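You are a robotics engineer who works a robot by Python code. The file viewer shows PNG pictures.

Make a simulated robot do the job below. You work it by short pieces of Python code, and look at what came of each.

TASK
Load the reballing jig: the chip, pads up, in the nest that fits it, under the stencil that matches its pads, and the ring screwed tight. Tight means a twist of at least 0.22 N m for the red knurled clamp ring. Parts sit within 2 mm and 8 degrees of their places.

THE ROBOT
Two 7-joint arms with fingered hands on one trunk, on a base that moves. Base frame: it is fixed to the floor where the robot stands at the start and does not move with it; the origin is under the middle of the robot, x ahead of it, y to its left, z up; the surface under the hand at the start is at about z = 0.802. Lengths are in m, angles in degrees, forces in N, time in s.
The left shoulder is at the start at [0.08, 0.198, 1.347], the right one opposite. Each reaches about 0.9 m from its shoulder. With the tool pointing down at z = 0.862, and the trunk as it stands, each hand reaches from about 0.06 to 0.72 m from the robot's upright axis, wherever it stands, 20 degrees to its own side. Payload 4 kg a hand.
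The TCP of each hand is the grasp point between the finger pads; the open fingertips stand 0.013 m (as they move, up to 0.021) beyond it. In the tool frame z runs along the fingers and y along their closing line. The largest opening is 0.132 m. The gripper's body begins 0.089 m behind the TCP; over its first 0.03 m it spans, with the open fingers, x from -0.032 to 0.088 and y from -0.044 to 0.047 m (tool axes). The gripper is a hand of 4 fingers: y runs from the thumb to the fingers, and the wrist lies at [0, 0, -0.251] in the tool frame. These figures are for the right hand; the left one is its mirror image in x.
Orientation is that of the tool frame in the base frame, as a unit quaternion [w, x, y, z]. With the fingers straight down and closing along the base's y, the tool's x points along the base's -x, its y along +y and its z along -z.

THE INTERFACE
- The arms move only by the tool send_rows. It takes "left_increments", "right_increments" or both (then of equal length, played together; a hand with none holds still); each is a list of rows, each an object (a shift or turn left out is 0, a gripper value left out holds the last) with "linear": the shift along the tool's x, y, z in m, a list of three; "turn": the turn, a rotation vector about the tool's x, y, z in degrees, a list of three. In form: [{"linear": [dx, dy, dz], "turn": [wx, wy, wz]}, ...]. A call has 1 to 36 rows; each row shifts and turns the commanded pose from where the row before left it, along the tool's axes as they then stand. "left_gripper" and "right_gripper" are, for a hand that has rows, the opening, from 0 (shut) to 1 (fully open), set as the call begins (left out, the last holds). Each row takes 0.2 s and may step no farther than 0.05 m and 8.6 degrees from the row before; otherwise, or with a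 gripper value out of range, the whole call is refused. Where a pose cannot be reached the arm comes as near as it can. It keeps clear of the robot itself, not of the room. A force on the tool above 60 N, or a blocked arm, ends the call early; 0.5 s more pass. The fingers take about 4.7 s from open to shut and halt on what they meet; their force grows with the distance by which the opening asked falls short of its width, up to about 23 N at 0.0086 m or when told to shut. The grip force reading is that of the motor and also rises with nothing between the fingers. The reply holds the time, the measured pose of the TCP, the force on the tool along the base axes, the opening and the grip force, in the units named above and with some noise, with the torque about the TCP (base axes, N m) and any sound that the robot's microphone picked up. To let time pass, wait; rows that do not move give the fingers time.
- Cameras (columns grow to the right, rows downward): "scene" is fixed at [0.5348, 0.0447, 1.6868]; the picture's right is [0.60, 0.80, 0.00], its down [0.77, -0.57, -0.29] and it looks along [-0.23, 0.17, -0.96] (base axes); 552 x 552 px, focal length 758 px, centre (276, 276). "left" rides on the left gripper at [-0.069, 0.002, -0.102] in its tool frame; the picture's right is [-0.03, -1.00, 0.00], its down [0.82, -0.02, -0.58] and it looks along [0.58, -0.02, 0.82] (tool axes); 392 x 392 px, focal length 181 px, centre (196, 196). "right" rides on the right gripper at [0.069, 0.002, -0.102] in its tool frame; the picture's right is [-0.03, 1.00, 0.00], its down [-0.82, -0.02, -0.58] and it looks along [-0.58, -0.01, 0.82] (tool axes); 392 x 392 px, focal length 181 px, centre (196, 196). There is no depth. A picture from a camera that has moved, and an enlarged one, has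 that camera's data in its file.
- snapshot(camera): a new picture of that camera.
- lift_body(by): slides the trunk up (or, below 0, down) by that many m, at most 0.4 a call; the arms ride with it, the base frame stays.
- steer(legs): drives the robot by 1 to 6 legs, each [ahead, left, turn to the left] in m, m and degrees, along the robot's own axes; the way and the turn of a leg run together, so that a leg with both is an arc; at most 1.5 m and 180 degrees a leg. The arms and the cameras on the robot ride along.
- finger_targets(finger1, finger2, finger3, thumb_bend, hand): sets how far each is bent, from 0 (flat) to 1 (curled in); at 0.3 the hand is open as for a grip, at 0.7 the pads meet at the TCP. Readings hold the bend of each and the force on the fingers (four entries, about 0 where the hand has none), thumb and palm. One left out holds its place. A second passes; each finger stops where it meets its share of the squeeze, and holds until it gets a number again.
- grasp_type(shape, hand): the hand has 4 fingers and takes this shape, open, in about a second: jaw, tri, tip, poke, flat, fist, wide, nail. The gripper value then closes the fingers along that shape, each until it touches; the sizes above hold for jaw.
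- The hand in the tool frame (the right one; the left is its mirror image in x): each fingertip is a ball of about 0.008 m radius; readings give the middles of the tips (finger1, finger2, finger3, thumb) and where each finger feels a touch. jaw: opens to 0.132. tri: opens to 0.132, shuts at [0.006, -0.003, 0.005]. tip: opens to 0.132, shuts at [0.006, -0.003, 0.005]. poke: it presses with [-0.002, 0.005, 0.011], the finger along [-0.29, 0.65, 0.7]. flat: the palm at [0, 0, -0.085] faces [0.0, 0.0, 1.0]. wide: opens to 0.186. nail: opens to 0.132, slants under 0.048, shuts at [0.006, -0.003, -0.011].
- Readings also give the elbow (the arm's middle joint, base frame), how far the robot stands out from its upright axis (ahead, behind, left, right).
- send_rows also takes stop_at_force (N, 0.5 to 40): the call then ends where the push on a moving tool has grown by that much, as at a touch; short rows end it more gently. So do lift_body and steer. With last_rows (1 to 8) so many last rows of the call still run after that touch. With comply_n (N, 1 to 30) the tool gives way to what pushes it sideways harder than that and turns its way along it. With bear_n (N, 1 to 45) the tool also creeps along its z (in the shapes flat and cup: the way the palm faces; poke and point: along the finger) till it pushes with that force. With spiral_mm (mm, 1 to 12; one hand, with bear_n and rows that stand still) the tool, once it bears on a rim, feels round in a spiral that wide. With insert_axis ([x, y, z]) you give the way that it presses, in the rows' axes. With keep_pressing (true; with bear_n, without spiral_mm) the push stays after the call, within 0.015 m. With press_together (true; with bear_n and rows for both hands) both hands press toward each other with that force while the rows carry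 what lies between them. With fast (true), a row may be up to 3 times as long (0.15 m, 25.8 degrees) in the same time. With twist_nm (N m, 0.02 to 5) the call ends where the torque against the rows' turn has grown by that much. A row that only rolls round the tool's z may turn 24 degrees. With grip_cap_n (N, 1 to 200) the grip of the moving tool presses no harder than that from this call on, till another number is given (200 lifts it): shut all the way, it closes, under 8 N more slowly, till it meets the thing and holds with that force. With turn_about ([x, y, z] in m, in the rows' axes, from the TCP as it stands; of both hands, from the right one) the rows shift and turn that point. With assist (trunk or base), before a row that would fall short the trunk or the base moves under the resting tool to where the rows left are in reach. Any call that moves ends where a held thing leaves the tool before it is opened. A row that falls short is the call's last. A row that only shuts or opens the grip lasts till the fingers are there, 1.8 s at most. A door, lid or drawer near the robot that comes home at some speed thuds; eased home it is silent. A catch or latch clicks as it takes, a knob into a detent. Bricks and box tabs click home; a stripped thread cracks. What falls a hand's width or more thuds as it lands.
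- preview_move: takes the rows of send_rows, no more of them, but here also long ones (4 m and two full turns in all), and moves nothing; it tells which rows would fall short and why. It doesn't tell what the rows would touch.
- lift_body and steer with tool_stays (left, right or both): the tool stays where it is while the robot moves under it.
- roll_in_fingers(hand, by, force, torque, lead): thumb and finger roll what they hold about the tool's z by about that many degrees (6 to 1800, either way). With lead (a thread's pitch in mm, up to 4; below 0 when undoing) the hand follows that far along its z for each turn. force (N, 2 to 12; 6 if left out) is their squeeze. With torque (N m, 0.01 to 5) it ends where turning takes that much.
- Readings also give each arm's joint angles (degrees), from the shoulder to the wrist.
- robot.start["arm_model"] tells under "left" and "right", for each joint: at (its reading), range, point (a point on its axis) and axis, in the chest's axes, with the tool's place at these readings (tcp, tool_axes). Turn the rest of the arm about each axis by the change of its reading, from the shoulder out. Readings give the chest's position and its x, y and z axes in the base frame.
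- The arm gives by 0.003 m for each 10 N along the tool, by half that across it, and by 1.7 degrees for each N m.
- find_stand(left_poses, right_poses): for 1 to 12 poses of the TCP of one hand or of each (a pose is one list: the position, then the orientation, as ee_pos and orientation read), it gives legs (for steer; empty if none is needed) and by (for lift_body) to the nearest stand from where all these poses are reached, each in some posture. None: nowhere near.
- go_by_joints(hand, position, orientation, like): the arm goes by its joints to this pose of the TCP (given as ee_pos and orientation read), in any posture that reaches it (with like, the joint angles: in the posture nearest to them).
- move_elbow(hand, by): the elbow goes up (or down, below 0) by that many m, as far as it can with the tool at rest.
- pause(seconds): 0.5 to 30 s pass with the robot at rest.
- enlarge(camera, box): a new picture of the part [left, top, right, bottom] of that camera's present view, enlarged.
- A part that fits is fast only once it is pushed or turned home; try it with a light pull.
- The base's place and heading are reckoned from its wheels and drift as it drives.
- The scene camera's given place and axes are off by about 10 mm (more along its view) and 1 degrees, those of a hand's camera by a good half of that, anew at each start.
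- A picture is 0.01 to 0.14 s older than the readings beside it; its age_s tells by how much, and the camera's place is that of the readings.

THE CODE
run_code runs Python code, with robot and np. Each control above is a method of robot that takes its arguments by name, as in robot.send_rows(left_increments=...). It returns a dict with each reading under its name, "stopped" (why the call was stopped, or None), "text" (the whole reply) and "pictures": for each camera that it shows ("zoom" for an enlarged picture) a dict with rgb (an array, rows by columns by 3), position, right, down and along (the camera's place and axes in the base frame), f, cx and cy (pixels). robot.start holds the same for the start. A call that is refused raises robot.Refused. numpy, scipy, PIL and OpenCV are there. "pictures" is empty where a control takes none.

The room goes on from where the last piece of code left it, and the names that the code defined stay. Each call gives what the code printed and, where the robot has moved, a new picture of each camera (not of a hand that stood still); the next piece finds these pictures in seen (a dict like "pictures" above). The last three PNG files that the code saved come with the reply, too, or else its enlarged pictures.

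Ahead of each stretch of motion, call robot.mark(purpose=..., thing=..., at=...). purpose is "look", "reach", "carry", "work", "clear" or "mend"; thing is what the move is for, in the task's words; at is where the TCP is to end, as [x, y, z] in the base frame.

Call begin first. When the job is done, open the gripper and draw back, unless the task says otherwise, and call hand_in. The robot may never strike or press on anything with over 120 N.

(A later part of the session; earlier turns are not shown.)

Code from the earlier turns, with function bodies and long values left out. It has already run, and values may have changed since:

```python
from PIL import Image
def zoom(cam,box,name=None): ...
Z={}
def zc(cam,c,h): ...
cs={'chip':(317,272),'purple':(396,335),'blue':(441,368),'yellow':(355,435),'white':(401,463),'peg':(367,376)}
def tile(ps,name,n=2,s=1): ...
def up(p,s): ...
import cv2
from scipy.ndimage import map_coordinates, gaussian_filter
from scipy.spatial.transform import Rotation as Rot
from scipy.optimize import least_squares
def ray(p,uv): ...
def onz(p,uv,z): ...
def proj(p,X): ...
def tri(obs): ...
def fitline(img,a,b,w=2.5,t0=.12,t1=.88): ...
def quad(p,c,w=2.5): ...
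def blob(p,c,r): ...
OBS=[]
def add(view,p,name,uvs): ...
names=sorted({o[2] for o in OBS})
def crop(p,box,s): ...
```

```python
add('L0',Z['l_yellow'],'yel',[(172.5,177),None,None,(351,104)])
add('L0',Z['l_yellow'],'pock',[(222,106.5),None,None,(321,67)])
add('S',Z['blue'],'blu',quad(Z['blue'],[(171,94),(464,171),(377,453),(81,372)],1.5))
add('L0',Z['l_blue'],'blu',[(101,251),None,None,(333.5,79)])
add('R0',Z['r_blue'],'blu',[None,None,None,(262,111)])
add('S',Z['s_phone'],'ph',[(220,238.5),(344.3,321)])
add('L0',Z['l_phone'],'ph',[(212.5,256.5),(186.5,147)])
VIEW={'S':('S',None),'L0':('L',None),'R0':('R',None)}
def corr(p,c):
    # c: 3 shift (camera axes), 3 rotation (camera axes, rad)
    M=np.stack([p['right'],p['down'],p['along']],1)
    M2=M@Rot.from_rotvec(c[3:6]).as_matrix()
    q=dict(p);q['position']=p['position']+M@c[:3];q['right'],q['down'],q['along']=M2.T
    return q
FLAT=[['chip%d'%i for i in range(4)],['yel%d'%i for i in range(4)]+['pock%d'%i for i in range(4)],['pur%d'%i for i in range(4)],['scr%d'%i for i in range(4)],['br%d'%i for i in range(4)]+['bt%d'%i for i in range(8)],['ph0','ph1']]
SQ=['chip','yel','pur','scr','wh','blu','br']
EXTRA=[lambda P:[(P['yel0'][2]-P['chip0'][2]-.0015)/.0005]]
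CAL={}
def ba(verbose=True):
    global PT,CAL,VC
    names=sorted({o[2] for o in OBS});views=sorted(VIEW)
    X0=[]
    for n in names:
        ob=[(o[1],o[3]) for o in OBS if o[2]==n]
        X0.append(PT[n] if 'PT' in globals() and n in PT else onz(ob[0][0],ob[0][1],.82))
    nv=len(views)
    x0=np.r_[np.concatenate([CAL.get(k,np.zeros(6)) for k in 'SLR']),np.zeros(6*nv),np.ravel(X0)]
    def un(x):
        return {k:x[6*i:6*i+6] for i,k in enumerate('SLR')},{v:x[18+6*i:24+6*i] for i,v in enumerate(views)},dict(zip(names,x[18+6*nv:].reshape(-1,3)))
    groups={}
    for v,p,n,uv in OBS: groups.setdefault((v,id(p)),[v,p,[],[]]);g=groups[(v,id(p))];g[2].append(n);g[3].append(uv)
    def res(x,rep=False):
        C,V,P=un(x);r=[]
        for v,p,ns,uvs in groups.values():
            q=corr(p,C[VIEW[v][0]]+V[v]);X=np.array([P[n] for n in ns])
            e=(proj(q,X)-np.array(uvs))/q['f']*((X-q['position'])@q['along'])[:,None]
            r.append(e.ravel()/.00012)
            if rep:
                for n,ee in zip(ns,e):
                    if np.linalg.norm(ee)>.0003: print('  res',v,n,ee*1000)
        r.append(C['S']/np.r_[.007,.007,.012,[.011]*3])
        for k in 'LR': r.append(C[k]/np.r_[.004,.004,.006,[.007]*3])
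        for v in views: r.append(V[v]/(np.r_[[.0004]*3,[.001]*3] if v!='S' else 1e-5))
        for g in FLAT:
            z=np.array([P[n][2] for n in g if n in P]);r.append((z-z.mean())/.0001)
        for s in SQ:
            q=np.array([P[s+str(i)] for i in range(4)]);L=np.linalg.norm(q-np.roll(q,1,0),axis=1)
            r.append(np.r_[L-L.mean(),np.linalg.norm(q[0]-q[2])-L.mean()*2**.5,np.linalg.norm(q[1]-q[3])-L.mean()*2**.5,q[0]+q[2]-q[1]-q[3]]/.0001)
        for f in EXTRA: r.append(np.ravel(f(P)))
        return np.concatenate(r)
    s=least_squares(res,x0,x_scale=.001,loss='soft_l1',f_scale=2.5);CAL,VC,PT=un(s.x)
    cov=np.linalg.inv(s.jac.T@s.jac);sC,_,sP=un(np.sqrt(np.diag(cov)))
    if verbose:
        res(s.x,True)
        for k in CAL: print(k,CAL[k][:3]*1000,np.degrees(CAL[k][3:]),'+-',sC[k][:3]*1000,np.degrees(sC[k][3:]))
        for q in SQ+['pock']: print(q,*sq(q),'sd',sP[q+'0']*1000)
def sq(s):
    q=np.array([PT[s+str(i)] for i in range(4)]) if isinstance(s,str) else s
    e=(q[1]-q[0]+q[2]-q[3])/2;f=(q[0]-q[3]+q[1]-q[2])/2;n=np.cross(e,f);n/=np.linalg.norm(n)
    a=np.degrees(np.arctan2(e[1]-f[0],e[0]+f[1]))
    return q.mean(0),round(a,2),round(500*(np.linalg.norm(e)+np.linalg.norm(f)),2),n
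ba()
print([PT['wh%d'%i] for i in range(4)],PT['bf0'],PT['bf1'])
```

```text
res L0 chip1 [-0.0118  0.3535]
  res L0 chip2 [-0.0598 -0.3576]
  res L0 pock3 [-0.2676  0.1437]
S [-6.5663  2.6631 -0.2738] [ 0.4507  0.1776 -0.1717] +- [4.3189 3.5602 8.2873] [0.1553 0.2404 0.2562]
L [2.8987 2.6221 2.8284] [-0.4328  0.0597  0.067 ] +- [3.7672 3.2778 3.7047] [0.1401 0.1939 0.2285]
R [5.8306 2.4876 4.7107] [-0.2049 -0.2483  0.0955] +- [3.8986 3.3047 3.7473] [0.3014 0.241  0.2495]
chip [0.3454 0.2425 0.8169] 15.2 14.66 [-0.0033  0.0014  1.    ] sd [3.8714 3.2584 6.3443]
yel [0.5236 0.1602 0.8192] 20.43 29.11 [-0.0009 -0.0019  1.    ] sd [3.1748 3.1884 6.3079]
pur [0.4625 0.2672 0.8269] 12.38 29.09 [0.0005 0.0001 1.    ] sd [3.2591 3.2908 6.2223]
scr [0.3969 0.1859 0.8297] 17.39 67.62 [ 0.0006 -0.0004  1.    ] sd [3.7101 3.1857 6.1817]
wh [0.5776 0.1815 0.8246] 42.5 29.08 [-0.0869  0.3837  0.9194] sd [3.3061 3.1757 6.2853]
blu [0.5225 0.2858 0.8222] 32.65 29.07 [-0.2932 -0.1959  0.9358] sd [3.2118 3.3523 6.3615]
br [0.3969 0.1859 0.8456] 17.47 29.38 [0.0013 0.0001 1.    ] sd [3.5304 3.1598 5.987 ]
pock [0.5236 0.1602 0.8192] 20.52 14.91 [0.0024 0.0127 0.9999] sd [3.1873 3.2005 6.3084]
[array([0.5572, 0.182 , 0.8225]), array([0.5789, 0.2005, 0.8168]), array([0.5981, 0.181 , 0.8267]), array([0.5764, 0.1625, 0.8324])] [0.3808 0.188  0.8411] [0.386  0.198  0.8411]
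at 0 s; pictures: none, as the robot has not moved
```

```python
EXTRA.append(lambda P:[(P['yel0'][2]-.003-.8035)/.0015])
ba()
for i in range(3):
    r=robot.snapshot(camera='left');p=r['pictures']['left'];print(p['position'],p['along'],r.get('left_ee_pos'))
print(r['text'])
def Rq(q): return Rot.from_quat([q[1],q[2],q[3],q[0]])
def qR(R): q=R.as_quat();return [q[3],q[0],q[1],q[2]]
R0=Rq([0,0,1,0])
def Ry(yaw): return Rot.from_euler('z',yaw,degrees=True)*R0
CMD={'left':[np.array(robot.start['left_ee_pos']),Rq(robot.start['left_orientation'])],'right':[np.array(robot.start['right_ee_pos']),Rq(robot.start['right_orientation'])]}
def rows_of(poses,hand='left',start=None):
    p,R=start or CMD[hand];out=[]
    for p2,R2 in poses:
        out.append({'linear':[float(v) for v in R.inv().apply(np.array(p2)-p)],'turn':[float(v) for v in (R.inv()*R2).as_rotvec(degrees=True)]});p,R=np.array(p2),R2
    return out
for yaw in (20,-70,-160):
    ps=[([.524,.16,.87],Ry(yaw)),([.524,.16,.80],Ry(yaw)),([.524,.16,.87],Ry(yaw)),([.397,.186,.87],Ry(yaw-3)),([.397,.186,.83],Ry(yaw-3)),([.345,.243,.87],Ry(yaw-5)),([.345,.243,.80],Ry(yaw-5))]
    r=robot.preview_move(left_increments=rows_of(ps));print(yaw,r['text'])
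```

```text
res L0 chip1 [-0.0113  0.3574]
  res L0 chip2 [-0.0603 -0.3679]
  res L0 pock3 [-0.2733  0.1446]
S [-8.0591  3.224  -7.5154] [ 0.4352  0.1167 -0.1932] +- [4.17   3.5131 7.239 ] [0.1531 0.2358 0.2558]
L [-0.3947  0.0552  7.7627] [-0.4317  0.0636  0.0271] +- [3.1705 2.9955 2.8282] [0.1386 0.1929 0.227 ]
R [2.4237 0.1621 9.6706] [-0.1909 -0.2798  0.0287] +- [3.1138 3.0814 2.8891] [0.2987 0.2399 0.2457]
chip [0.3422 0.2432 0.8049] 15.23 14.98 [-0.0032  0.0014  1.    ] sd [3.3911 3.0025 1.5523]
yel [0.5242 0.1593 0.8072] 20.47 29.73 [-0.0009 -0.0019  1.    ] sd [3.1516 2.8847 1.4951]
pur [0.4617 0.2685 0.8151] 12.41 29.72 [0.0005 0.0001 1.    ] sd [3.1818 2.9699 1.5083]
scr [0.3948 0.1854 0.818 ] 17.42 69.06 [ 0.0006 -0.0004  1.    ] sd [3.3231 2.9357 1.501 ]
wh [0.5794 0.181  0.8128] 42.54 29.71 [-0.0869  0.3846  0.919 ] sd [3.2083 2.897  1.5821]
blu [0.523  0.2875 0.8103] 32.69 29.69 [-0.2935 -0.1964  0.9356] sd [3.1899 2.9967 1.5636]
br [0.3948 0.1855 0.8343] 17.5 30.01 [0.0013 0.0001 1.    ] sd [3.2508 2.8983 1.4763]
pock [0.5243 0.1593 0.8073] 20.55 15.23 [0.0024 0.0127 0.9999] sd [3.1587 2.8893 1.4993]
[0.4655 0.3675 1.1162] [-0.5777 -0.0147 -0.8161] None
[0.4655 0.3675 1.1162] [-0.5777 -0.0147 -0.8161] None
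[0.4655 0.3675 1.1162] [-0.5777 -0.0147 -0.8161] None
taken
20 left hand would fall short: row 6 (row 6: the arm would meet the robot's body; short by 0.022 m and 0.0 degrees; another posture of the arm reaches the last pose; with assist the robot looks for a place from which the rows are in reach)
left fingertips at the last pose, as now bent (base frame): [[0.342, 0.318, 0.795], [0.307, 0.308, 0.795], [0.346, 0.165, 0.796], [0.38, 0.175, 0.796]]
-70 every row is in reach
left fingertips at the last pose, as now bent (base frame): [[0.42, 0.243, 0.796], [0.411, 0.278, 0.795], [0.268, 0.24, 0.795], [0.277, 0.205, 0.796]]
-160 every row is in reach
left fingertips at the last pose, as now bent (base frame): [[0.346, 0.165, 0.796], [0.38, 0.175, 0.796], [0.342, 0.318, 0.795], [0.307, 0.308, 0.795]]
at 0 s; pictures: scene
```

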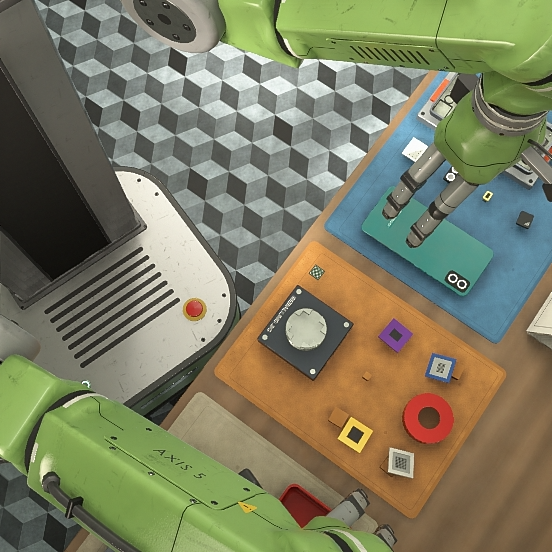

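```python
from scipy.interpolate import PchipInterpolator
from scipy.spatial.transform import Slerp
LAST={}
def show(r,hand='left',full=False):
    LAST['r']=r
    if full: print(r['text']);return
    R=Rq(r[hand+'_orientation']);rv=(R*R0.inv()).as_euler('ZYX',degrees=True)
    print('t',r['time_s'],'stop',r['stopped'],'\n pos',r[hand+'_ee_pos'],'ypr',rv.round(2),'cmd',CMD[hand][0],'\n F',r[hand+'_force'],'T',r[hand+'_ft_torque'],'gap',r[hand+'_finger_gap'],'gf',r[hand+'_grasp_force'],'ff',r[hand+'_finger forces'],'\n tips',r[hand+'_fingertips'],'\n q',r[hand+'_joint angles'])
    known=('time_s','left_','right_','trunk','robot x','stands','chest')
    for l in r['text'].split('\n'):
        if not l.startswith(known) or 'touch' in l or 'mean' in l: print(' >',l)
def path(wps,hand='left',v=.035,w=7.,nmin=3):
    P=[CMD[hand][0]]+[np.array(p,float) for p,_ in wps];Rs=[CMD[hand][1]]+[R for _,R in wps]
    s=[0]
    for i in range(1,len(P)): s.append(s[-1]+max(np.linalg.norm(P[i]-P[i-1])/v,np.degrees((Rs[i-1].inv()*Rs[i]).magnitude())/w,1e-3))
    f=PchipInterpolator(s,np.array(P));g=Slerp(s,Rot.concatenate(Rs))
    n=max(nmin,int(np.ceil(s[-1]+1.6)));wt=np.minimum(1,np.minimum(np.arange(n)+1,n-np.arange(n))/2.5)
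    u=np.clip(np.cumsum(wt)/wt.sum()*s[-1],0,s[-1])
    return [(f(x),g(x)) for x in u]
def send(poses,hand='left',grip=None,quiet=False,**kw):
    a={hand+'_increments':rows_of(poses,hand)}
    if grip is not None: a[hand+'_gripper']=float(grip)
    r=robot.send_rows(**a,**kw)
    CMD[hand]=[np.array(poses[-1][0]),poses[-1][1]]
    if r['stopped'] or 'bear_n' in kw: CMD[hand][0]=np.array(r[hand+'_ee_pos'])
    LAST['r']=r
    if not quiet: show(r,hand)
    return r
robot.mark(purpose='reach',thing='yellow nest that fits the chip',at=[.519,.157,.80])
r=robot.grasp_type(shape='nail',hand='left');show(r)
r=send(path([([.519,.159,.885],Ry(20.5))]),grip=.042/.132)
```

```text
t 0.9 stop None 
 pos [0.3963, 0.3652, 1.0141] ypr [0.   0.11 0.  ] cmd [0.3964 0.3652 1.0145] 
 F [-0.3, -0.8, 0.5] T [-0.02, -0.04, 0.01] gap 0.132 gf 0.1 ff [0.0, 0.0, 0.0, 0.1, 0.1, 0.1] 
 tips [[-0.0179, 0.0735, 0.0051], [0.0178, 0.0734, 0.0048], [0.0178, -0.0738, 0.0051], [-0.0187, -0.0741, 0.0053]] 
 q [27.9, -35.0, 95.5, 56.9, 71.7, -161.1, 133.7]
t 4.1 stop None 
 pos [0.5184, 0.1569, 0.8847] ypr [20.51  0.09  0.13] cmd [0.519 0.159 0.885] 
 F [0.0, 0.0, -0.3] T [0.01, -0.03, -0.02] gap 0.0402 gf 0.0 ff [0.1, 0.0, 0.1, 0.0, 0.0, 0.0] 
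 tips [[-0.0179, 0.0286, -0.0108], [0.0179, 0.0288, -0.0109], [0.0182, -0.0287, -0.0113], [-0.0176, -0.0285, -0.0114]] 
 q [-5.4, -10.0, 67.0, 43.3, 43.5, -124.7, 159.5]
 > left joints allow a turn about the tool's z of: [350.0, -20.0]
at 4 s; pictures: scene, left
```

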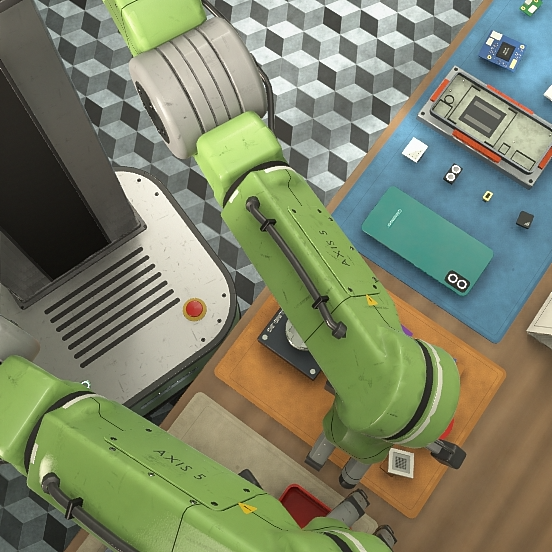

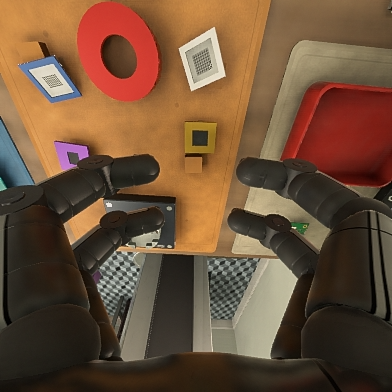

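```python
print(LAST['r']['text'])
RD={'L1':LAST['r']}
Z['l1_f']=zoom('left',[100,90,300,290])
Z['l1_yel']=zc('left',(199,146),30)
Z['l1_wh']=zc('left',(203,59),36)
Z['l1_blu']=zc('left',(50,78),36)
Z['l1_ring']=zc('left',(118,54),54)
Z['l1_jig']=zc('left',(150,222),32)
Z['l1_pur']=zc('left',(72,156),24)
Image.fromarray(up(Z['l1_f'],3)).save('a.png')
tile([Z[k] for k in ('l1_yel','l1_wh','l1_blu','l1_ring','l1_jig','l1_pur')],'b.png',3)
Z['s1_f']=zc('scene',(345,460),50)
Image.fromarray(up(Z['s1_f'],1.5)).save('c.png')
print({a:b for a,b in Z['l1_f'].items() if a!='rgb'})
```

```text
time_s: 4.1
left_ee_pos: [0.5184, 0.1569, 0.8847]
left_orientation: [-0.001, -0.178, 0.984, 0.001]
left_force: [0.0, 0.0, -0.3]
left_ft_torque: [0.01, -0.03, -0.02]
left_finger_gap: 0.0402
left_grasp_force: 0.0
left_shape: nail
left_bend: [0.61, 0.61, 0.61, 0.45]
left_finger forces: [0.1, 0.0, 0.1, 0.0, 0.0, 0.0]
left_fingertips: [[-0.0179, 0.0286, -0.0108], [0.0179, 0.0288, -0.0109], [0.0182, -0.0287, -0.0113], [-0.0176, -0.0285, -0.0114]]
left_joint angles: [-5.4, -10.0, 67.0, 43.3, 43.5, -124.7, 159.5]
left_elbow: [0.2123, 0.1867, 1.1189]
right_ee_pos: [0.5916, 0.0215, 1.0147]
right_orientation: [-0.001, 0.0, 1.0, 0.0]
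right_force: [-0.4, 1.1, 0.3]
right_ft_torque: [-0.02, -0.01, 0.02]
right_finger_gap: 0.132
right_grasp_force: 0.1
right_shape: jaw
right_bend: [0.3, 0.3, 0.3, 0.3]
right_finger forces: [0.1, 0.0, 0.0, 0.0, 0.0, 0.1]
right_fingertips: [[0.0175, 0.0738, 0.0053], [-0.0181, 0.0736, 0.0047], [-0.0182, -0.074, 0.005], [0.018, -0.0739, 0.0039]]
right_joint angles: [-23.3, 32.0, 38.2, 43.1, 118.6, 149.4, 52.0]
right_elbow: [0.3195, -0.0943, 1.1812]
left joints allow a turn about the tool's z of: [350.0, -20.0]
trunk travel left (down, up): [-0.757, 0.083]
robot x, y, heading: [-0.0013, -0.003, -0.1]
stands out: [0.652, 0.275, 0.275, 0.286]
chest position: [0.0029, 0.0, 1.3451]
chest axes: [[1.0, 0.0, -0.0027], [0.0, 1.0, -0.0006], [0.0027, 0.0006, 1.0]]
{'position': array([0.5822, 0.1831, 0.9859]), 'right': array([ 0.3723, -0.9281, -0.0018]), 'down': array([-0.758 , -0.3052,  0.5765]), 'along': array([-0.5355, -0.2132, -0.8171]), 'f': 354.4, 'cx': 188.2, 'cy': 207.8, 'age_s': 0.027}
at 4 s; pictures: a.png, b.png, c.png
```

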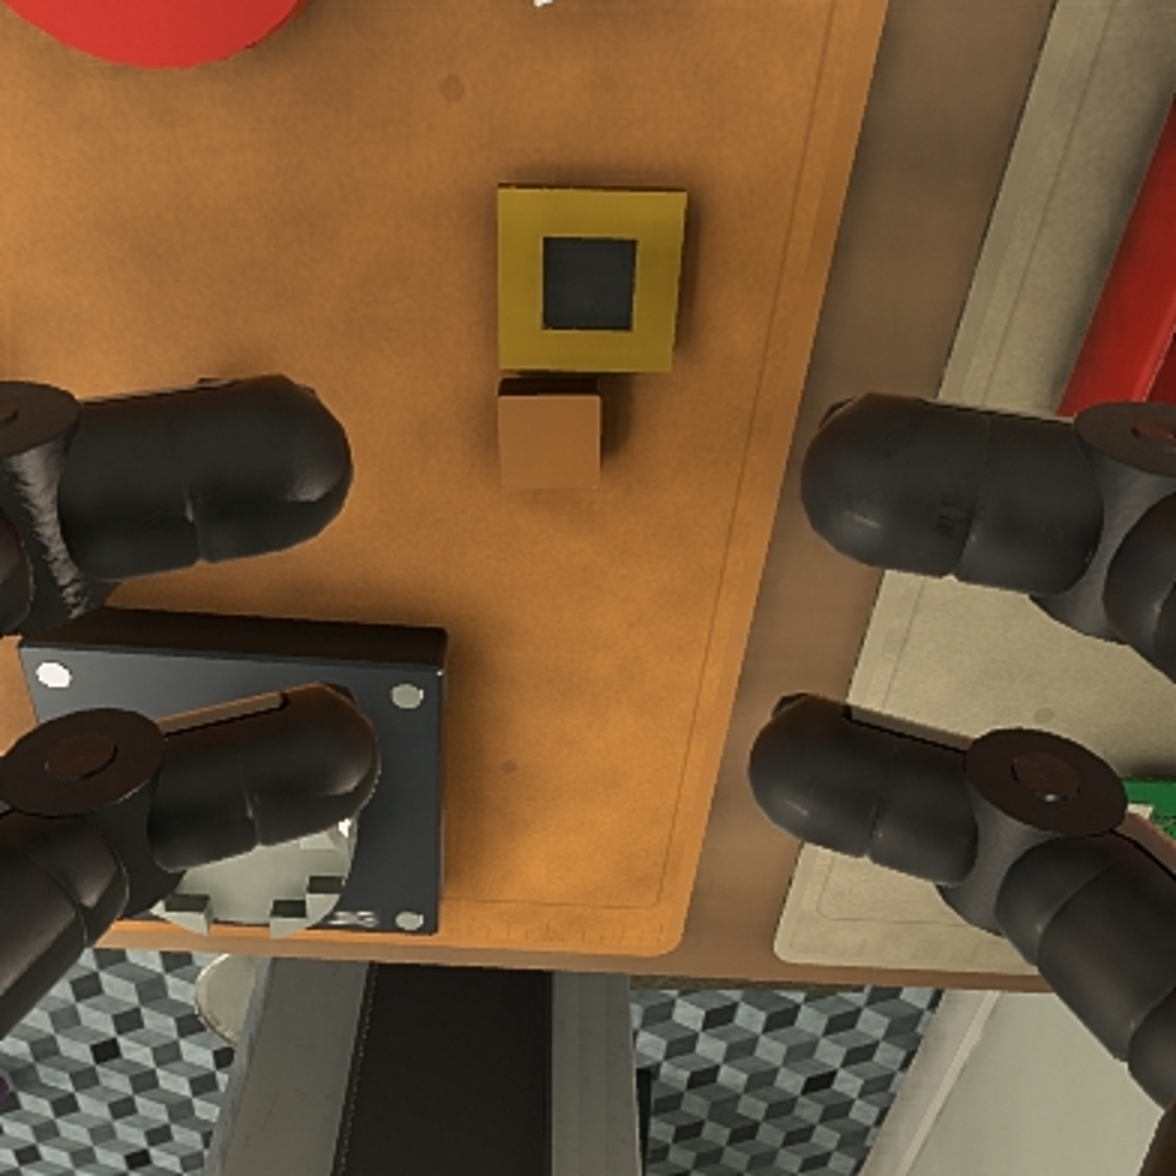

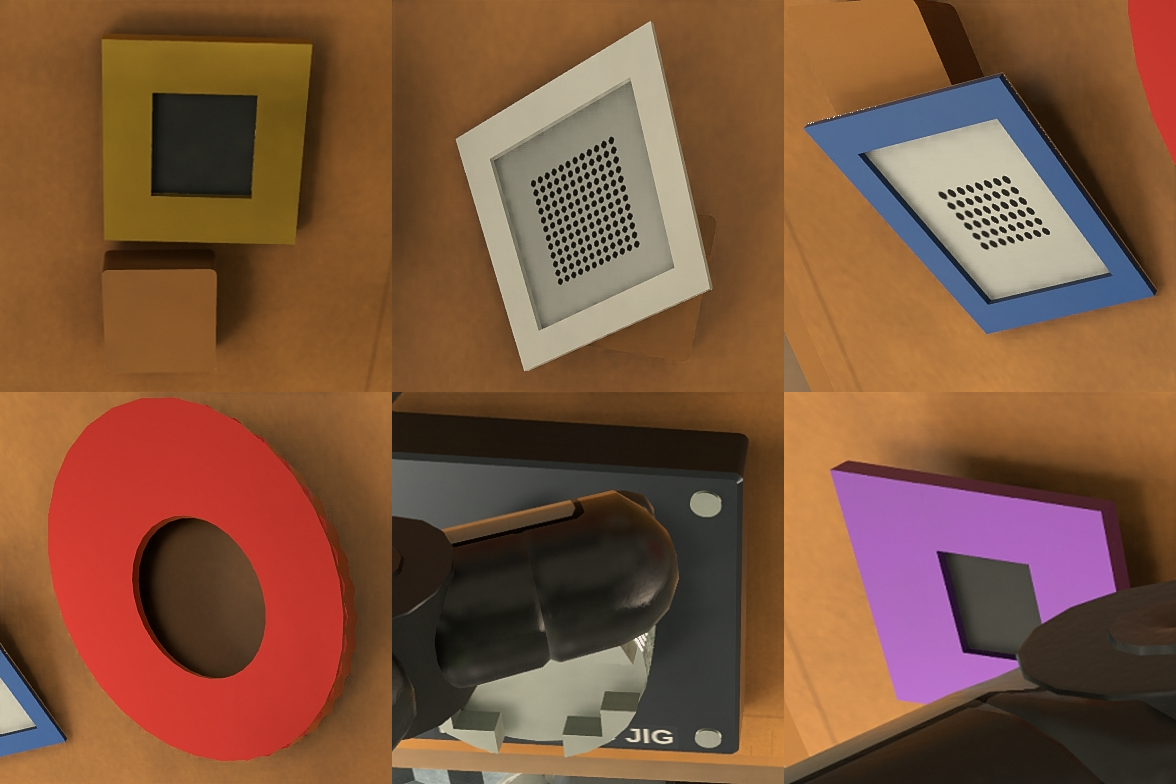

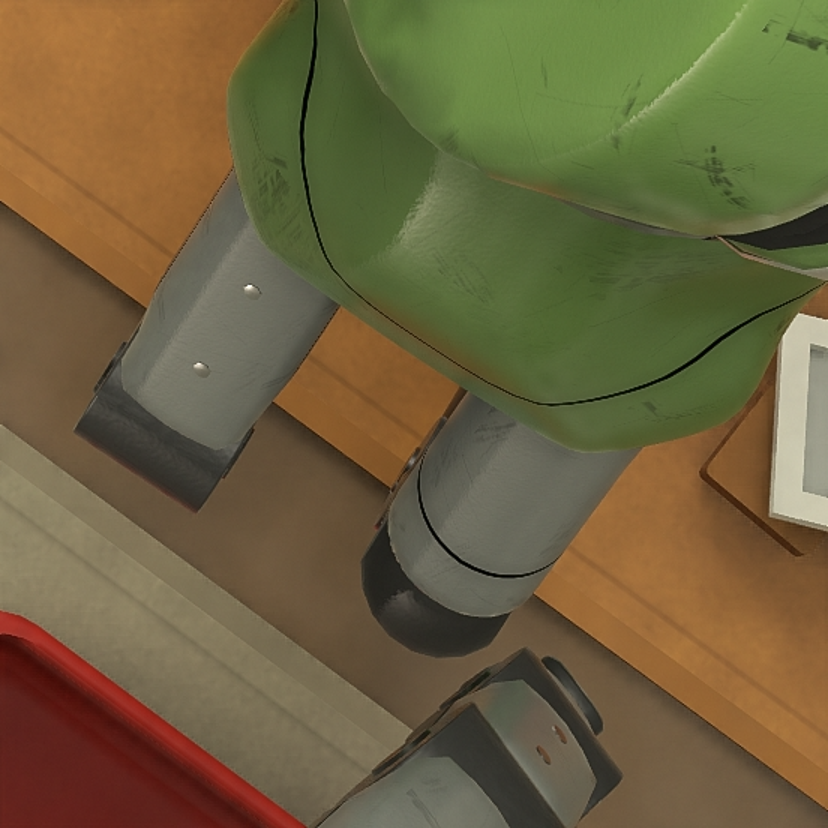

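```python
VIEW['L1']=('L',None)
add('L1',Z['l1_yel'],'yel',quad(Z['l1_yel'],[(104,239),(102,39),(312,44),(295,244)],1.5))
add('L1',Z['l1_yel'],'pock',quad(Z['l1_yel'],[(151,196),(152,93),(257,96),(251,198)],1.5))
add('L1',Z['l1_wh'],'wh',quad(Z['l1_wh'],[(132,370),(64,139),(259,21),(319,288)],1.5))
add('L1',Z['l1_blu'],'blu',quad(Z['l1_blu'],[(203,333),(21,127),(216,76),(370,294)],1.5))
add('L1',Z['l1_pur'],'pur',[None,(47,78),(318,119)])
add('L1',Z['l1_jig'],'scr',[None,None,blob(Z['l1_jig'],(313,111),20),blob(Z['l1_jig'],(316,346),15)])
Z['l1_s1']=zc('left',(109,205),10)
add('L1',Z['l1_s1'],'scr',[None,blob(Z['l1_s1'],(196,196),90)])
ba()
for k,c in {'f1':(145,170),'th':(251,172),'f2':(151,218),'f3':(241,221)}.items(): Z['l1_'+k]=zc('left',c,22)
g=lambda p:(255*(p['rgb']/255.)**.55).astype(np.uint8)
tile([g(Z['l1_'+k]) for k in ('f1','th','f2','f3')],'a.png',2,1.6)
```

```text
res L0 chip1 [-0.01    0.3431]
  res L0 chip2 [-0.058  -0.3861]
  res L0 pock3 [-0.3698  0.1704]
S [ -7.3955   2.0056 -18.1548] [ 0.4258  0.0541 -0.1869] +- [3.5077 3.1    3.1404] [0.128  0.179  0.1864]
L [-2.7427  1.5928  4.5373] [-0.4481  0.0075  0.0001] +- [2.0809 2.2827 1.6079] [0.1062 0.1462 0.1634]
R [0.9805 2.4463 7.2495] [-0.3598 -0.3012  0.0099] +- [2.5017 2.2028 2.5049] [0.246  0.1783 0.2018]
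chip [0.3412 0.2443 0.8043] 15.23 15.17 [-0.0031  0.0014  1.    ] sd [2.7826 2.5618 1.4468]
yel [0.5255 0.1594 0.8065] 20.49 30.1 [-0.0012 -0.0021  1.    ] sd [2.4493 2.2966 1.4008]
pur [0.4622 0.2699 0.8146] 12.41 30.08 [0.0008 0.0001 1.    ] sd [2.4704 2.2637 1.4257]
scr [0.3944 0.1859 0.8176] 17.44 69.92 [ 0.0008 -0.0007  1.    ] sd [2.7696 2.5587 1.4222]
wh [0.5814 0.1814 0.8125] 42.49 30.09 [-0.0902  0.3857  0.9182] sd [2.3176 2.178  1.4398]
blu [0.5242 0.2891 0.81  ] 32.54 30.06 [-0.3122 -0.2068  0.9272] sd [2.3241 2.1287 1.4383]
br [0.3945 0.1859 0.8341] 17.51 30.37 [ 0.0014 -0.0001  1.    ] sd [2.7183 2.5118 1.4194]
pock [0.5256 0.1594 0.8066] 20.57 15.41 [0.0037 0.0116 0.9999] sd [2.4349 2.2866 1.4046]
at 4 s; pictures: a.png
```

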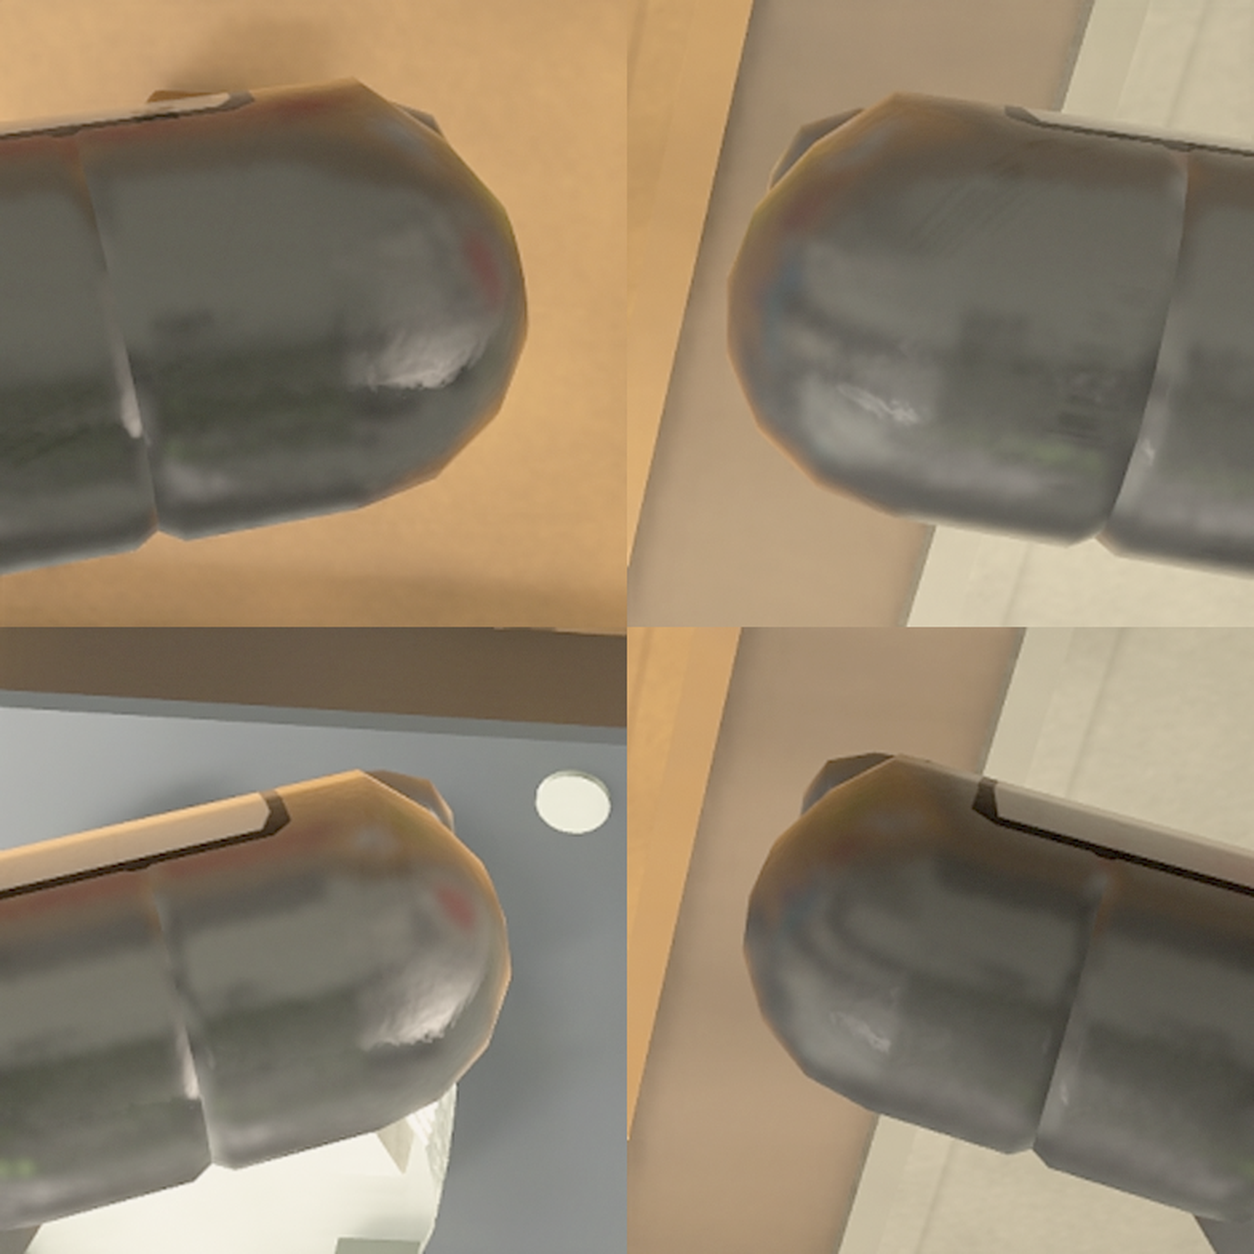

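```python
def camM(p): return np.stack([p['right'],p['down'],p['along']],1)
for r,p in ((robot.start,robot.start['pictures']['left']),(RD['L1'],Z['l1_f'])):
    R=Rq(r['left_orientation']);print(R.inv().apply(p['position']-r['left_ee_pos']));print(R.inv().as_matrix()@camM(p))
CT=np.array([-.069,.0022,-.1016]);CM=Rot.from_matrix([Rq(r['left_orientation']).inv().as_matrix()@camM(p) for r,p in ((robot.start,robot.start['pictures']['left']),(RD['L1'],Z['l1_f']))]).mean().as_matrix()
def intool(p,c=None):
    q=dict(p);q['position']=CT;q['right'],q['down'],q['along']=CM.T
    return corr(q,CAL['L'] if c is None else c)
def ball_sil(q,C,r=.008):
    d=C-q['position'];D=np.linalg.norm(d);d/=D;a=np.cross(d,[0,1,0]);a/=np.linalg.norm(a);b=np.cross(d,a);t=np.linspace(0,2*np.pi,60)[:,None]
    return proj(q,q['position']+d+np.tan(np.arcsin(r/D))*(a*np.cos(t)+b*np.sin(t)))
tips=dict(zip(('f1','f2','f3','th'),np.array(RD['L1']['left_fingertips'])))
# silhouette points read from the 1.6x tiles
sil={'f1':[(355,79),(495,200),(520,260),(527,320),(500,410),(440,472),(365,506)],'th':[(893-627,93),(752-627,215),(727-627,300),(731-627,360),(757-627,425),(820-627,485),(895-627,515)],
'f2':[(360,770-627),(482,870-627),(505,930-627),(511,975-627),(490,1045-627),(440,1100-627),(380,1130-627)],'f3':[(897-627,755-627),(765-627,862-627),(744-627,930-627),(748-627,980-627),(765-627,1022-627),(805-627,1073-627),(865-627,1108-627)]}
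nail={'f1':(436,118),'th':(798-627,132),'f2':(433,782-627),'f3':(826-627,763-627)}
def rs(x):
    c=np.r_[x[:3],CAL['L'][3:]];out=[]
    for k in sil:
        q=intool(Z['l1_'+k],c);d=tips[k]-q['position'];D=np.linalg.norm(d)
        for uv in sil[k]:
            o,dd=ray(q,np.array(uv)/1.6);out.append(np.linalg.norm(np.cross(d,dd))-x[3])
    return np.array(out)*1000
s=least_squares(rs,[0,0,0,.008],x_scale=.001);print(s.x*1000,s.fun.round(2))
c=np.r_[s.x[:3],CAL['L'][3:]]
for k in nail:
    o,d=ray(intool(Z['l1_'+k],c),np.array(nail[k])/1.6)
    for dx in (0,-.003): print(k,dx,(o+d*(tips[k][0]+dx-o[0])/d[0]-tips[k])*1000)
```

```text
[-0.0691  0.0025 -0.1017]
[[-0.0248  0.8159  0.5777]
 [-0.9997 -0.0189 -0.0163]
 [-0.0024 -0.5779  0.8161]]
[-0.0688  0.0024 -0.1013]
[[-0.0236  0.8178  0.5749]
 [-0.9997 -0.019  -0.014 ]
 [-0.0006 -0.5752  0.818 ]]
[-0.2659  2.6409  8.0038  8.3287] [-0.27 -0.27 -0.08  0.1   0.17  0.03 -0.09 -0.03 -0.14 -0.11 -0.12 -0.14 -0.34 -0.49  0.04 -0.3  -0.07  0.24  0.36  0.23  0.05  0.29  0.11  0.32  0.34  0.25
  0.1  -0.17]
f1 0 [ 0.     -2.1716 15.9449]
f1 -0.003 [-3.     -3.8051  9.0596]
th 0 [ 0.      2.5644 15.699 ]
th -0.003 [-3.      4.4623  8.9168]
f2 0 [-0.     -3.1005 12.2269]
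f2 -0.003 [-3.     -3.9769  8.5609]
f3 0 [ 0.      2.9521 12.6046]
f3 -0.003 [-3.      3.9981  8.9532]
at 4 s; pictures: none, as the robot has not moved
```

```python
cF=np.r_[s.x[:3],CAL['L'][3:]]
MID=[(tips['f1']+tips['th'])/2,(tips['f2']+tips['f3'])/2]
UVM=[proj(intool(Z['l1_f'],cF),m) for m in MID]
import inspect
CEXTRA=[lambda C:np.concatenate([(proj(intool(Z['l1_f'],C['L']),m)-uv)/Z['l1_f']['f']*.1/.0008 for m,uv in zip(MID,UVM)])]
def ba(verbose=True):
    global PT,CAL,VC
    names=sorted({o[2] for o in OBS});views=sorted(VIEW)
    X0=[]
    for n in names:
        ob=[(o[1],o[3]) for o in OBS if o[2]==n]
        X0.append(PT[n] if n in PT else onz(ob[0][0],ob[0][1],.82))
    nv=len(views)
    x0=np.r_[np.concatenate([CAL.get(k,np.zeros(6)) for k in 'SLR']),np.zeros(6*nv),np.ravel(X0)]
    def un(x):
        return {k:x[6*i:6*i+6] for i,k in enumerate('SLR')},{v:x[18+6*i:24+6*i] for i,v in enumerate(views)},dict(zip(names,x[18+6*nv:].reshape(-1,3)))
    groups={}
    for v,p,n,uv in OBS: groups.setdefault((v,id(p)),[v,p,[],[]]);g=groups[(v,id(p))];g[2].append(n);g[3].append(uv)
    def res(x,rep=False):
        C,V,P=un(x);r=[]
        for v,p,ns,uvs in groups.values():
            q=corr(p,C[VIEW[v][0]]+V[v]);X=np.array([P[n] for n in ns])
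            e=(proj(q,X)-np.array(uvs))/q['f']*((X-q['position'])@q['along'])[:,None]
            r.append(e.ravel()/.00012)
            if rep:
                for n,ee in zip(ns,e):
                    if np.linalg.norm(ee)>.0003: print('  res',v,n,ee*1000)
        r.append(C['S']/np.r_[.007,.007,.015,[.011]*3])
        for k in 'LR': r.append(C[k]/np.r_[.004,.004,.008,[.007]*3])
        for v in views: r.append(V[v]/(np.r_[[.0004]*3,[.001]*3] if v!='S' else 1e-5))
        for g in FLAT:
            z=np.array([P[n][2] for n in g if n in P]);r.append((z-z.mean())/.0001)
        for s in SQ:
            q=np.array([P[s+str(i)] for i in range(4)]);L=np.linalg.norm(q-np.roll(q,1,0),axis=1)
            r.append(np.r_[L-L.mean(),np.linalg.norm(q[0]-q[2])-L.mean()*2**.5,np.linalg.norm(q[1]-q[3])-L.mean()*2**.5,q[0]+q[2]-q[1]-q[3]]/.0001)
        for f in EXTRA: r.append(np.ravel(f(P)))
        for f in CEXTRA: r.append(np.ravel(f(C)))
        return np.concatenate(r)
    s=least_squares(res,x0,x_scale=.001,loss='soft_l1',f_scale=2.5);CAL,VC,PT=un(s.x)
    cov=np.linalg.inv(s.jac.T@s.jac);sC,_,sP=un(np.sqrt(np.diag(cov)))
    if verbose:
        res(s.x,True)
        for k in 'SL': print(k,CAL[k][:3]*1000,np.degrees(CAL[k][3:]),'+-',sC[k][:3]*1000,np.degrees(sC[k][3:]))
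        for v in views[-6:]: print(' view',v,(VC[v][:3]*1000).round(2),np.degrees(VC[v][3:]).round(2))
        for q in SQ: print(q,*sq(q),'sd',sP[q+'0']*1000)
ba()
def cam(p,v): return corr(p,CAL[VIEW[v][0]]+VC[v])
yc,ya,_,_=sq('yel');zm=yc[2]-.003
def Rz(a): return Rot.from_euler('z',a,degrees=True)
q=cam(Z['l1_yel'],'L1')
for uv,z in [((104,269),zm+.008),((217,269),zm+.008),((215,373),zm+.008),((105,371),zm+.008),((105,251),zm),((213,252),zm)]:
    print(Rz(-ya).apply(onz(q,uv,z)-yc)*1000)
```

```text
res L0 chip1 [-0.0086  0.3494]
  res L0 chip2 [-0.0594 -0.3833]
  res L0 pock3 [-0.3739  0.1704]
S [ -9.496    2.7078 -19.9233] [ 0.4004  0.0059 -0.3006] +- [2.8133 2.1183 2.1011] [0.1264 0.1746 0.1397]
L [-0.624   2.6649  5.127 ] [-0.4342  0.1012 -0.0833] +- [0.5905 0.6303 1.4777] [0.1055 0.1218 0.1243]
 view L0 [ 0.02 -0.13  0.04] [ 0.    0.01 -0.01]
 view L1 [-0.1   0.12 -0.05] [-0.01 -0.01  0.01]
 view R0 [-0.02  0.03  0.02] [-0.01 -0.01 -0.  ]
 view S [-0.  0. -0.] [ 0.  0. -0.]
chip [0.3402 0.2415 0.8039] 15.35 15.19 [-0.0031  0.0014  1.    ] sd [1.2059 0.8765 1.3774]
yel [0.5251 0.1568 0.8063] 20.61 30.15 [-0.0013 -0.002   1.    ] sd [1.0683 0.794  1.3274]
pur [0.4615 0.2674 0.8143] 12.54 30.14 [0.0008 0.0002 1.    ] sd [1.0766 0.7349 1.3565]
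scr [0.3937 0.1831 0.8173] 17.56 70.05 [ 0.0007 -0.0006  1.    ] sd [1.1871 0.8705 1.3427]
wh [0.581  0.1789 0.8122] 42.61 30.14 [-0.0911  0.386   0.918 ] sd [1.0389 0.7774 1.3718]
blu [0.5235 0.2867 0.8097] 32.67 30.12 [-0.3121 -0.2073  0.9271] sd [1.0397 0.7102 1.3764]
br [0.3938 0.1831 0.8338] 17.63 30.43 [ 0.0013 -0.      1.    ] sd [1.1589 0.8458 1.332 ]
[-17.6703  14.8265   5.    ]
[-17.2435  -2.7234   5.    ]
[-35.4615  -3.1928   5.    ]
[-35.5328  14.8758   5.    ]
[-18.0671  15.0788  -3.    ]
[-17.8147  -2.3168  -3.    ]
at 4 s; pictures: none, as the robot has not moved
```

```python
def meas(hand='left'):
    r=LAST['r'];return np.array(r[hand+'_ee_pos']),Rq(r[hand+'_orientation'])
def sync(hand='left'): CMD[hand][0]=meas(hand)[0]
sync()
G=yc+Rz(ya).apply([-.018,.005,0])
r=send(path([([G[0],G[1],.817],Ry(ya))],v=.025));RD['L2']=r
Z['l2_f']=zoom('left',[116,80,276,240])
Z['l2_yel']=zc('left',(208,150),38)
Image.fromarray(up(Z['l2_f'],2.5)).save('a.png');tile([Z['l2_yel']],'b.png',1)
```

```text
t 5.5 stop None 
 pos [0.5066, 0.154, 0.819] ypr [20.51  0.21  0.15] cmd [0.5065 0.1551 0.817 ] 
 F [0.2, 0.0, 0.7] T [-0.03, 0.01, -0.02] gap 0.0403 gf 0.1 ff [0.0, 0.1, 0.0, 0.1, 0.0, 0.0] 
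 tips [[-0.0179, 0.0286, -0.0108], [0.0179, 0.0288, -0.0109], [0.0182, -0.0287, -0.0113], [-0.0176, -0.0285, -0.0114]] 
 q [-5.9, -10.1, 58.4, 43.9, 36.8, -112.7, 153.2]
 > left joints allow a turn about the tool's z of: [330.0, -20.0]
at 6 s; pictures: scene, left, a.png, b.png
```

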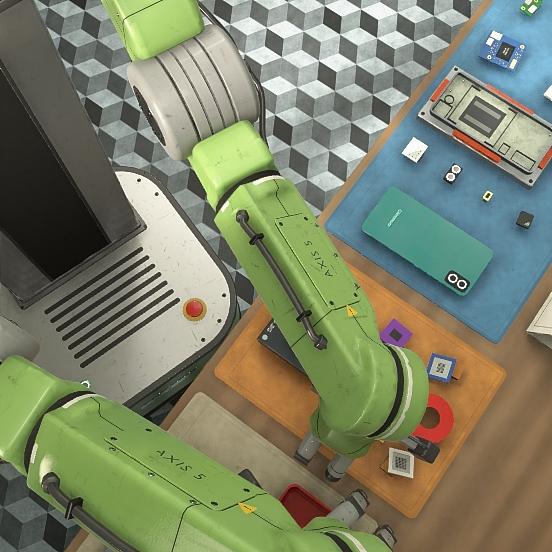

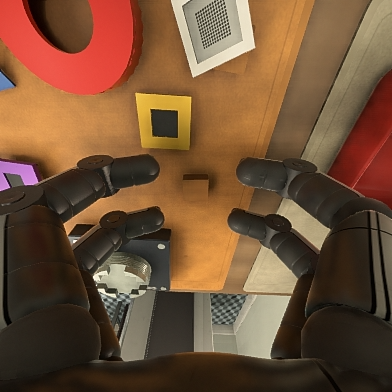

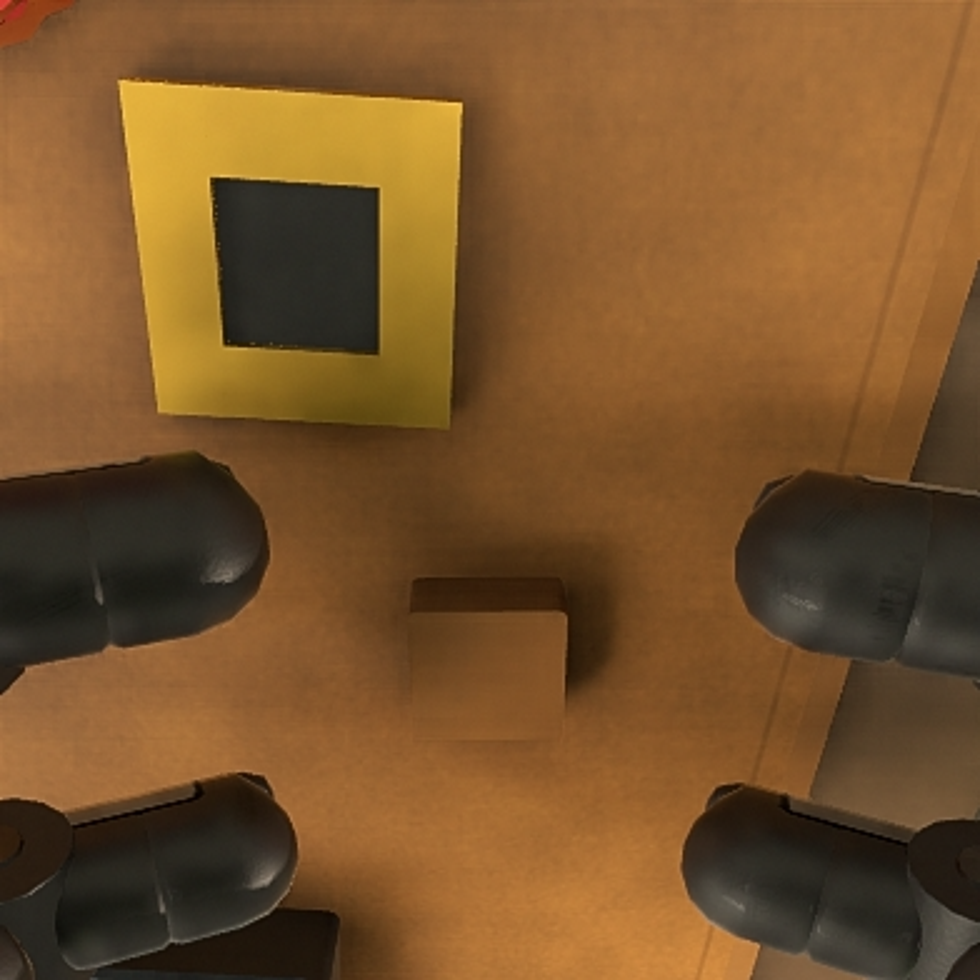

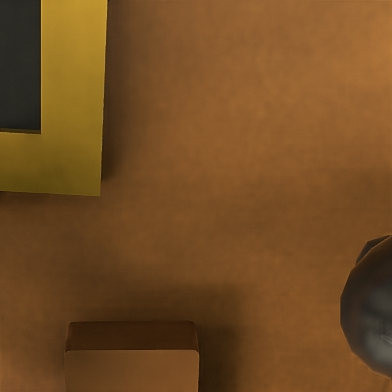

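```python
Z['l2_yel']=zc('left',(164,121),33)
Z['l2_wh']=zoom('left',[168,0,258,90])
Z['l2_jig']=zoom('left',[85,220,175,310])
Z['s2']=zoom('scene',[370,310,480,490])
tile([Z['l2_yel'],Z['l2_wh'],Z['l2_jig']],'a.png',3)
VIEW['L2']=('L',None);VC['L2']=np.zeros(6)
print(proj(cam(Z['l2_wh'],'L2'),[PT['wh0'],PT['wh3']]),proj(cam(Z['l2_jig'],'L2'),[PT[k] for k in ('scr2','scr3','br0','br3','bt0','bt4')]))
print(proj(cam(Z['l2_yel'],'L2'),[PT['yel%d'%i] for i in range(4)]))
Z['white2']=zc('scene',cs['white'],23);tile([Z['white'],Z['white2']],'b.png')
```

```text
[[108.979  334.9989]
 [379.3234 204.0993]] [[332.6126 111.9846]
 [341.8943 295.0227]
 [ 91.8712 314.8388]
 [236.0005 320.3308]
 [130.8573 316.2184]
 [197.475  318.9551]]
[[308.4926 499.5839]
 [303.6186 232.87  ]
 [602.762  240.4911]
 [565.4968 505.0257]]
at 6 s; pictures: a.png, b.png
```

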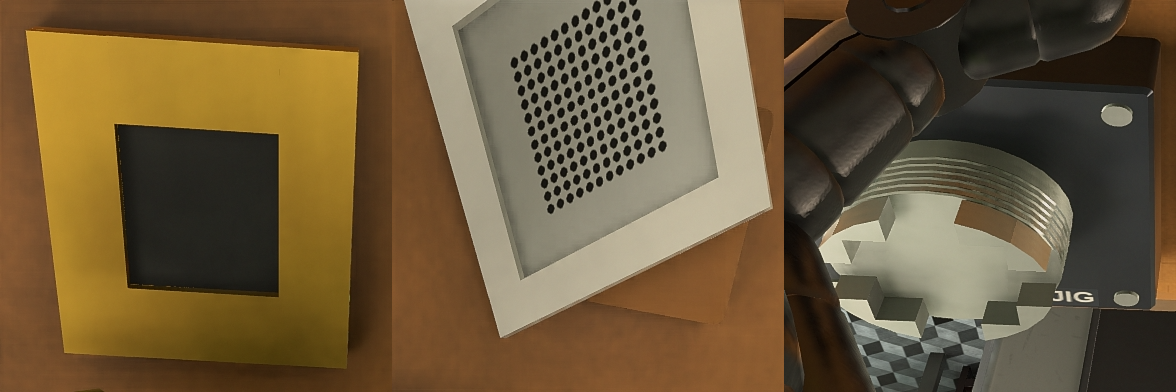

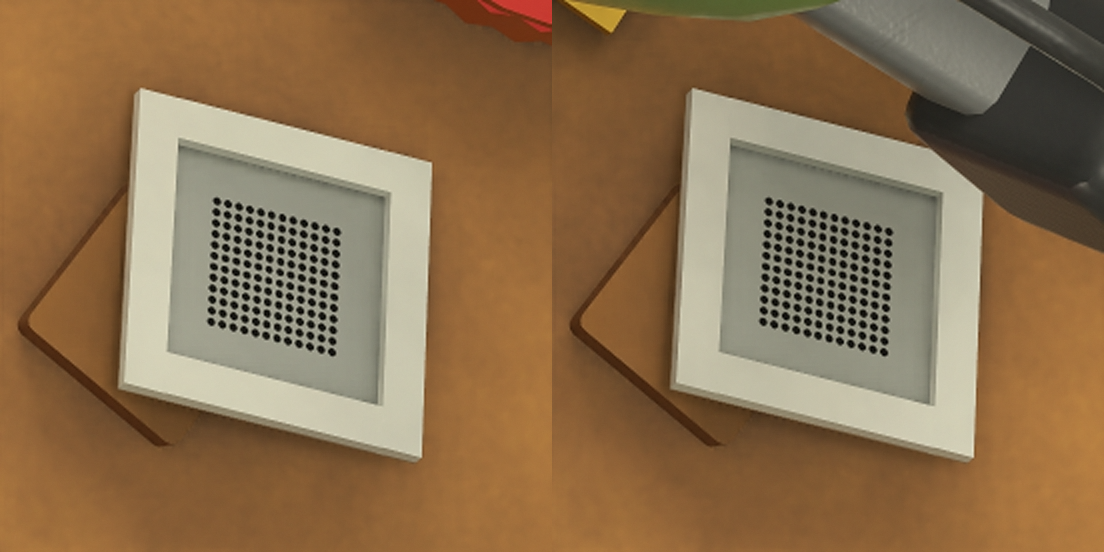

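```python
add('L2',Z['l2_yel'],'yb',quad(Z['l2_yel'],[(64,352),(26,30),(359,52),(347,368)],1.5))
add('L2',Z['l2_wh'],'wh',[(109,337),None,None,(378,206)])
add('L2',Z['l2_jig'],'scr',[None,None,blob(Z['l2_jig'],(333,115),20),blob(Z['l2_jig'],(342,298),15)])
add('S',Z['white2'],'yb',[None,None,(60,30)])
SQ.append('yb');FLAT[1]+=['yb%d'%i for i in range(4)]
ba()
yc2,ya2,_,_=sq('yb');yc,ya,_,_=sq('yel');zm=yc2[2]-.003
print('shift',Rz(-ya).apply(yc2-yc)*1000)
# ring: top-face outer and inner circle in three views
def redtop(p,seed,th):
    im=gaussian_filter(p['rgb'].astype(float),(.7,.7,0));c=im[seed[1],seed[0]]
    m=((im[...,0]>c[0]*.8)&(im[...,1]/(im[...,0]+1)<c[1]/c[0]+th)&(im[...,2]/(im[...,0]+1)>c[2]/c[0]*.7)).astype(np.uint8)
    m=cv2.morphologyEx(m,cv2.MORPH_OPEN,np.ones((5,5),np.uint8))
    cs_,_=cv2.findContours(m,cv2.RETR_LIST,cv2.CHAIN_APPROX_NONE);cs_=sorted(cs_,key=cv2.contourArea)[::-1]
    return [c[:,0]+.5 for c in cs_[:2]]
RO=[('S',Z['ring'],redtop(Z['ring'],(280,100),.12)),('R0',Z['r_ring'],redtop(Z['r_ring'],(300,150),.12)),('L1',Z['l1_ring'],redtop(Z['l1_ring'],(290,200),.12))]
def ringfit():
    def rr(x):
        o=[]
        for v,p,cc in RO:
            q=cam(p,v)
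            for c,rad in zip(cc,x[3:]): o+= [np.linalg.norm(onz(q,uv,x[2])[:2]-x[:2])-rad for uv in c[::8]]
        return np.array(o)*1000
    s=least_squares(rr,[.556,.235,.825,.028,.013],x_scale=.001,loss='soft_l1',f_scale=.2);print('ring',s.x,np.median(abs(s.fun)));return s.x
RG=ringfit();print(Rz(-ya2).apply(RG[:3]-yc2)*1000)
```

```text
res L0 chip1 [-0.0077  0.3549]
  res L0 chip2 [-0.0609 -0.3793]
  res L0 pock3 [-0.392   0.1721]
S [ -9.4052   2.4088 -19.3871] [ 0.3778  0.0052 -0.2866] +- [2.7855 2.11   1.8286] [0.1242 0.1727 0.1322]
L [-0.6461  2.6567  5.2523] [-0.3949  0.1093 -0.0448] +- [0.5848 0.6221 1.4585] [0.0961 0.1179 0.1179]
 view L0 [ 0.1  -0.14  0.02] [-0.02  0.02 -0.02]
 view L1 [-0.14  0.29 -0.23] [-0.04 -0.   -0.01]
 view L2 [-0.04 -0.18  0.2 ] [ 0.05 -0.02  0.03]
 view R0 [-0.02  0.03  0.02] [-0.01 -0.   -0.  ]
 view S [-0.  0. -0.] [ 0.  0. -0.]
chip [0.3404 0.2415 0.8041] 15.34 15.18 [-0.0031  0.0014  1.    ] sd [1.1756 0.8503 1.3514]
yel [0.5251 0.1568 0.8066] 20.59 30.12 [-0.001  -0.0017  1.    ] sd [1.0266 0.7347 1.2978]
pur [0.4615 0.2673 0.8145] 12.52 30.11 [0.0007 0.0002 1.    ] sd [1.0559 0.7083 1.3343]
scr [0.3938 0.183  0.8175] 17.55 70.0 [ 0.0007 -0.0003  1.    ] sd [1.1552 0.836  1.316 ]
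wh [0.581  0.1789 0.8123] 42.58 30.11 [-0.0905  0.3849  0.9185] sd [0.9886 0.7164 1.335 ]
blu [0.5235 0.2866 0.81  ] 32.66 30.1 [-0.3127 -0.2072  0.927 ] sd [1.0146 0.6777 1.3526]
br [0.3939 0.183  0.834 ] 17.61 30.41 [0.0012 0.0001 1.    ] sd [1.1298 0.8083 1.3086]
yb [0.5321 0.1864 0.8066] 18.75 30.04 [0.0001 0.0002 1.    ] sd [1.0107 0.7182 1.3021]
shift [16.9453 25.2749  0.033 ]
ring [0.5607 0.2356 0.8183 0.0283 0.013 ] 0.06622203372760697
[42.9597 37.419  11.7125]
at 6 s; pictures: none, as the robot has not moved
```

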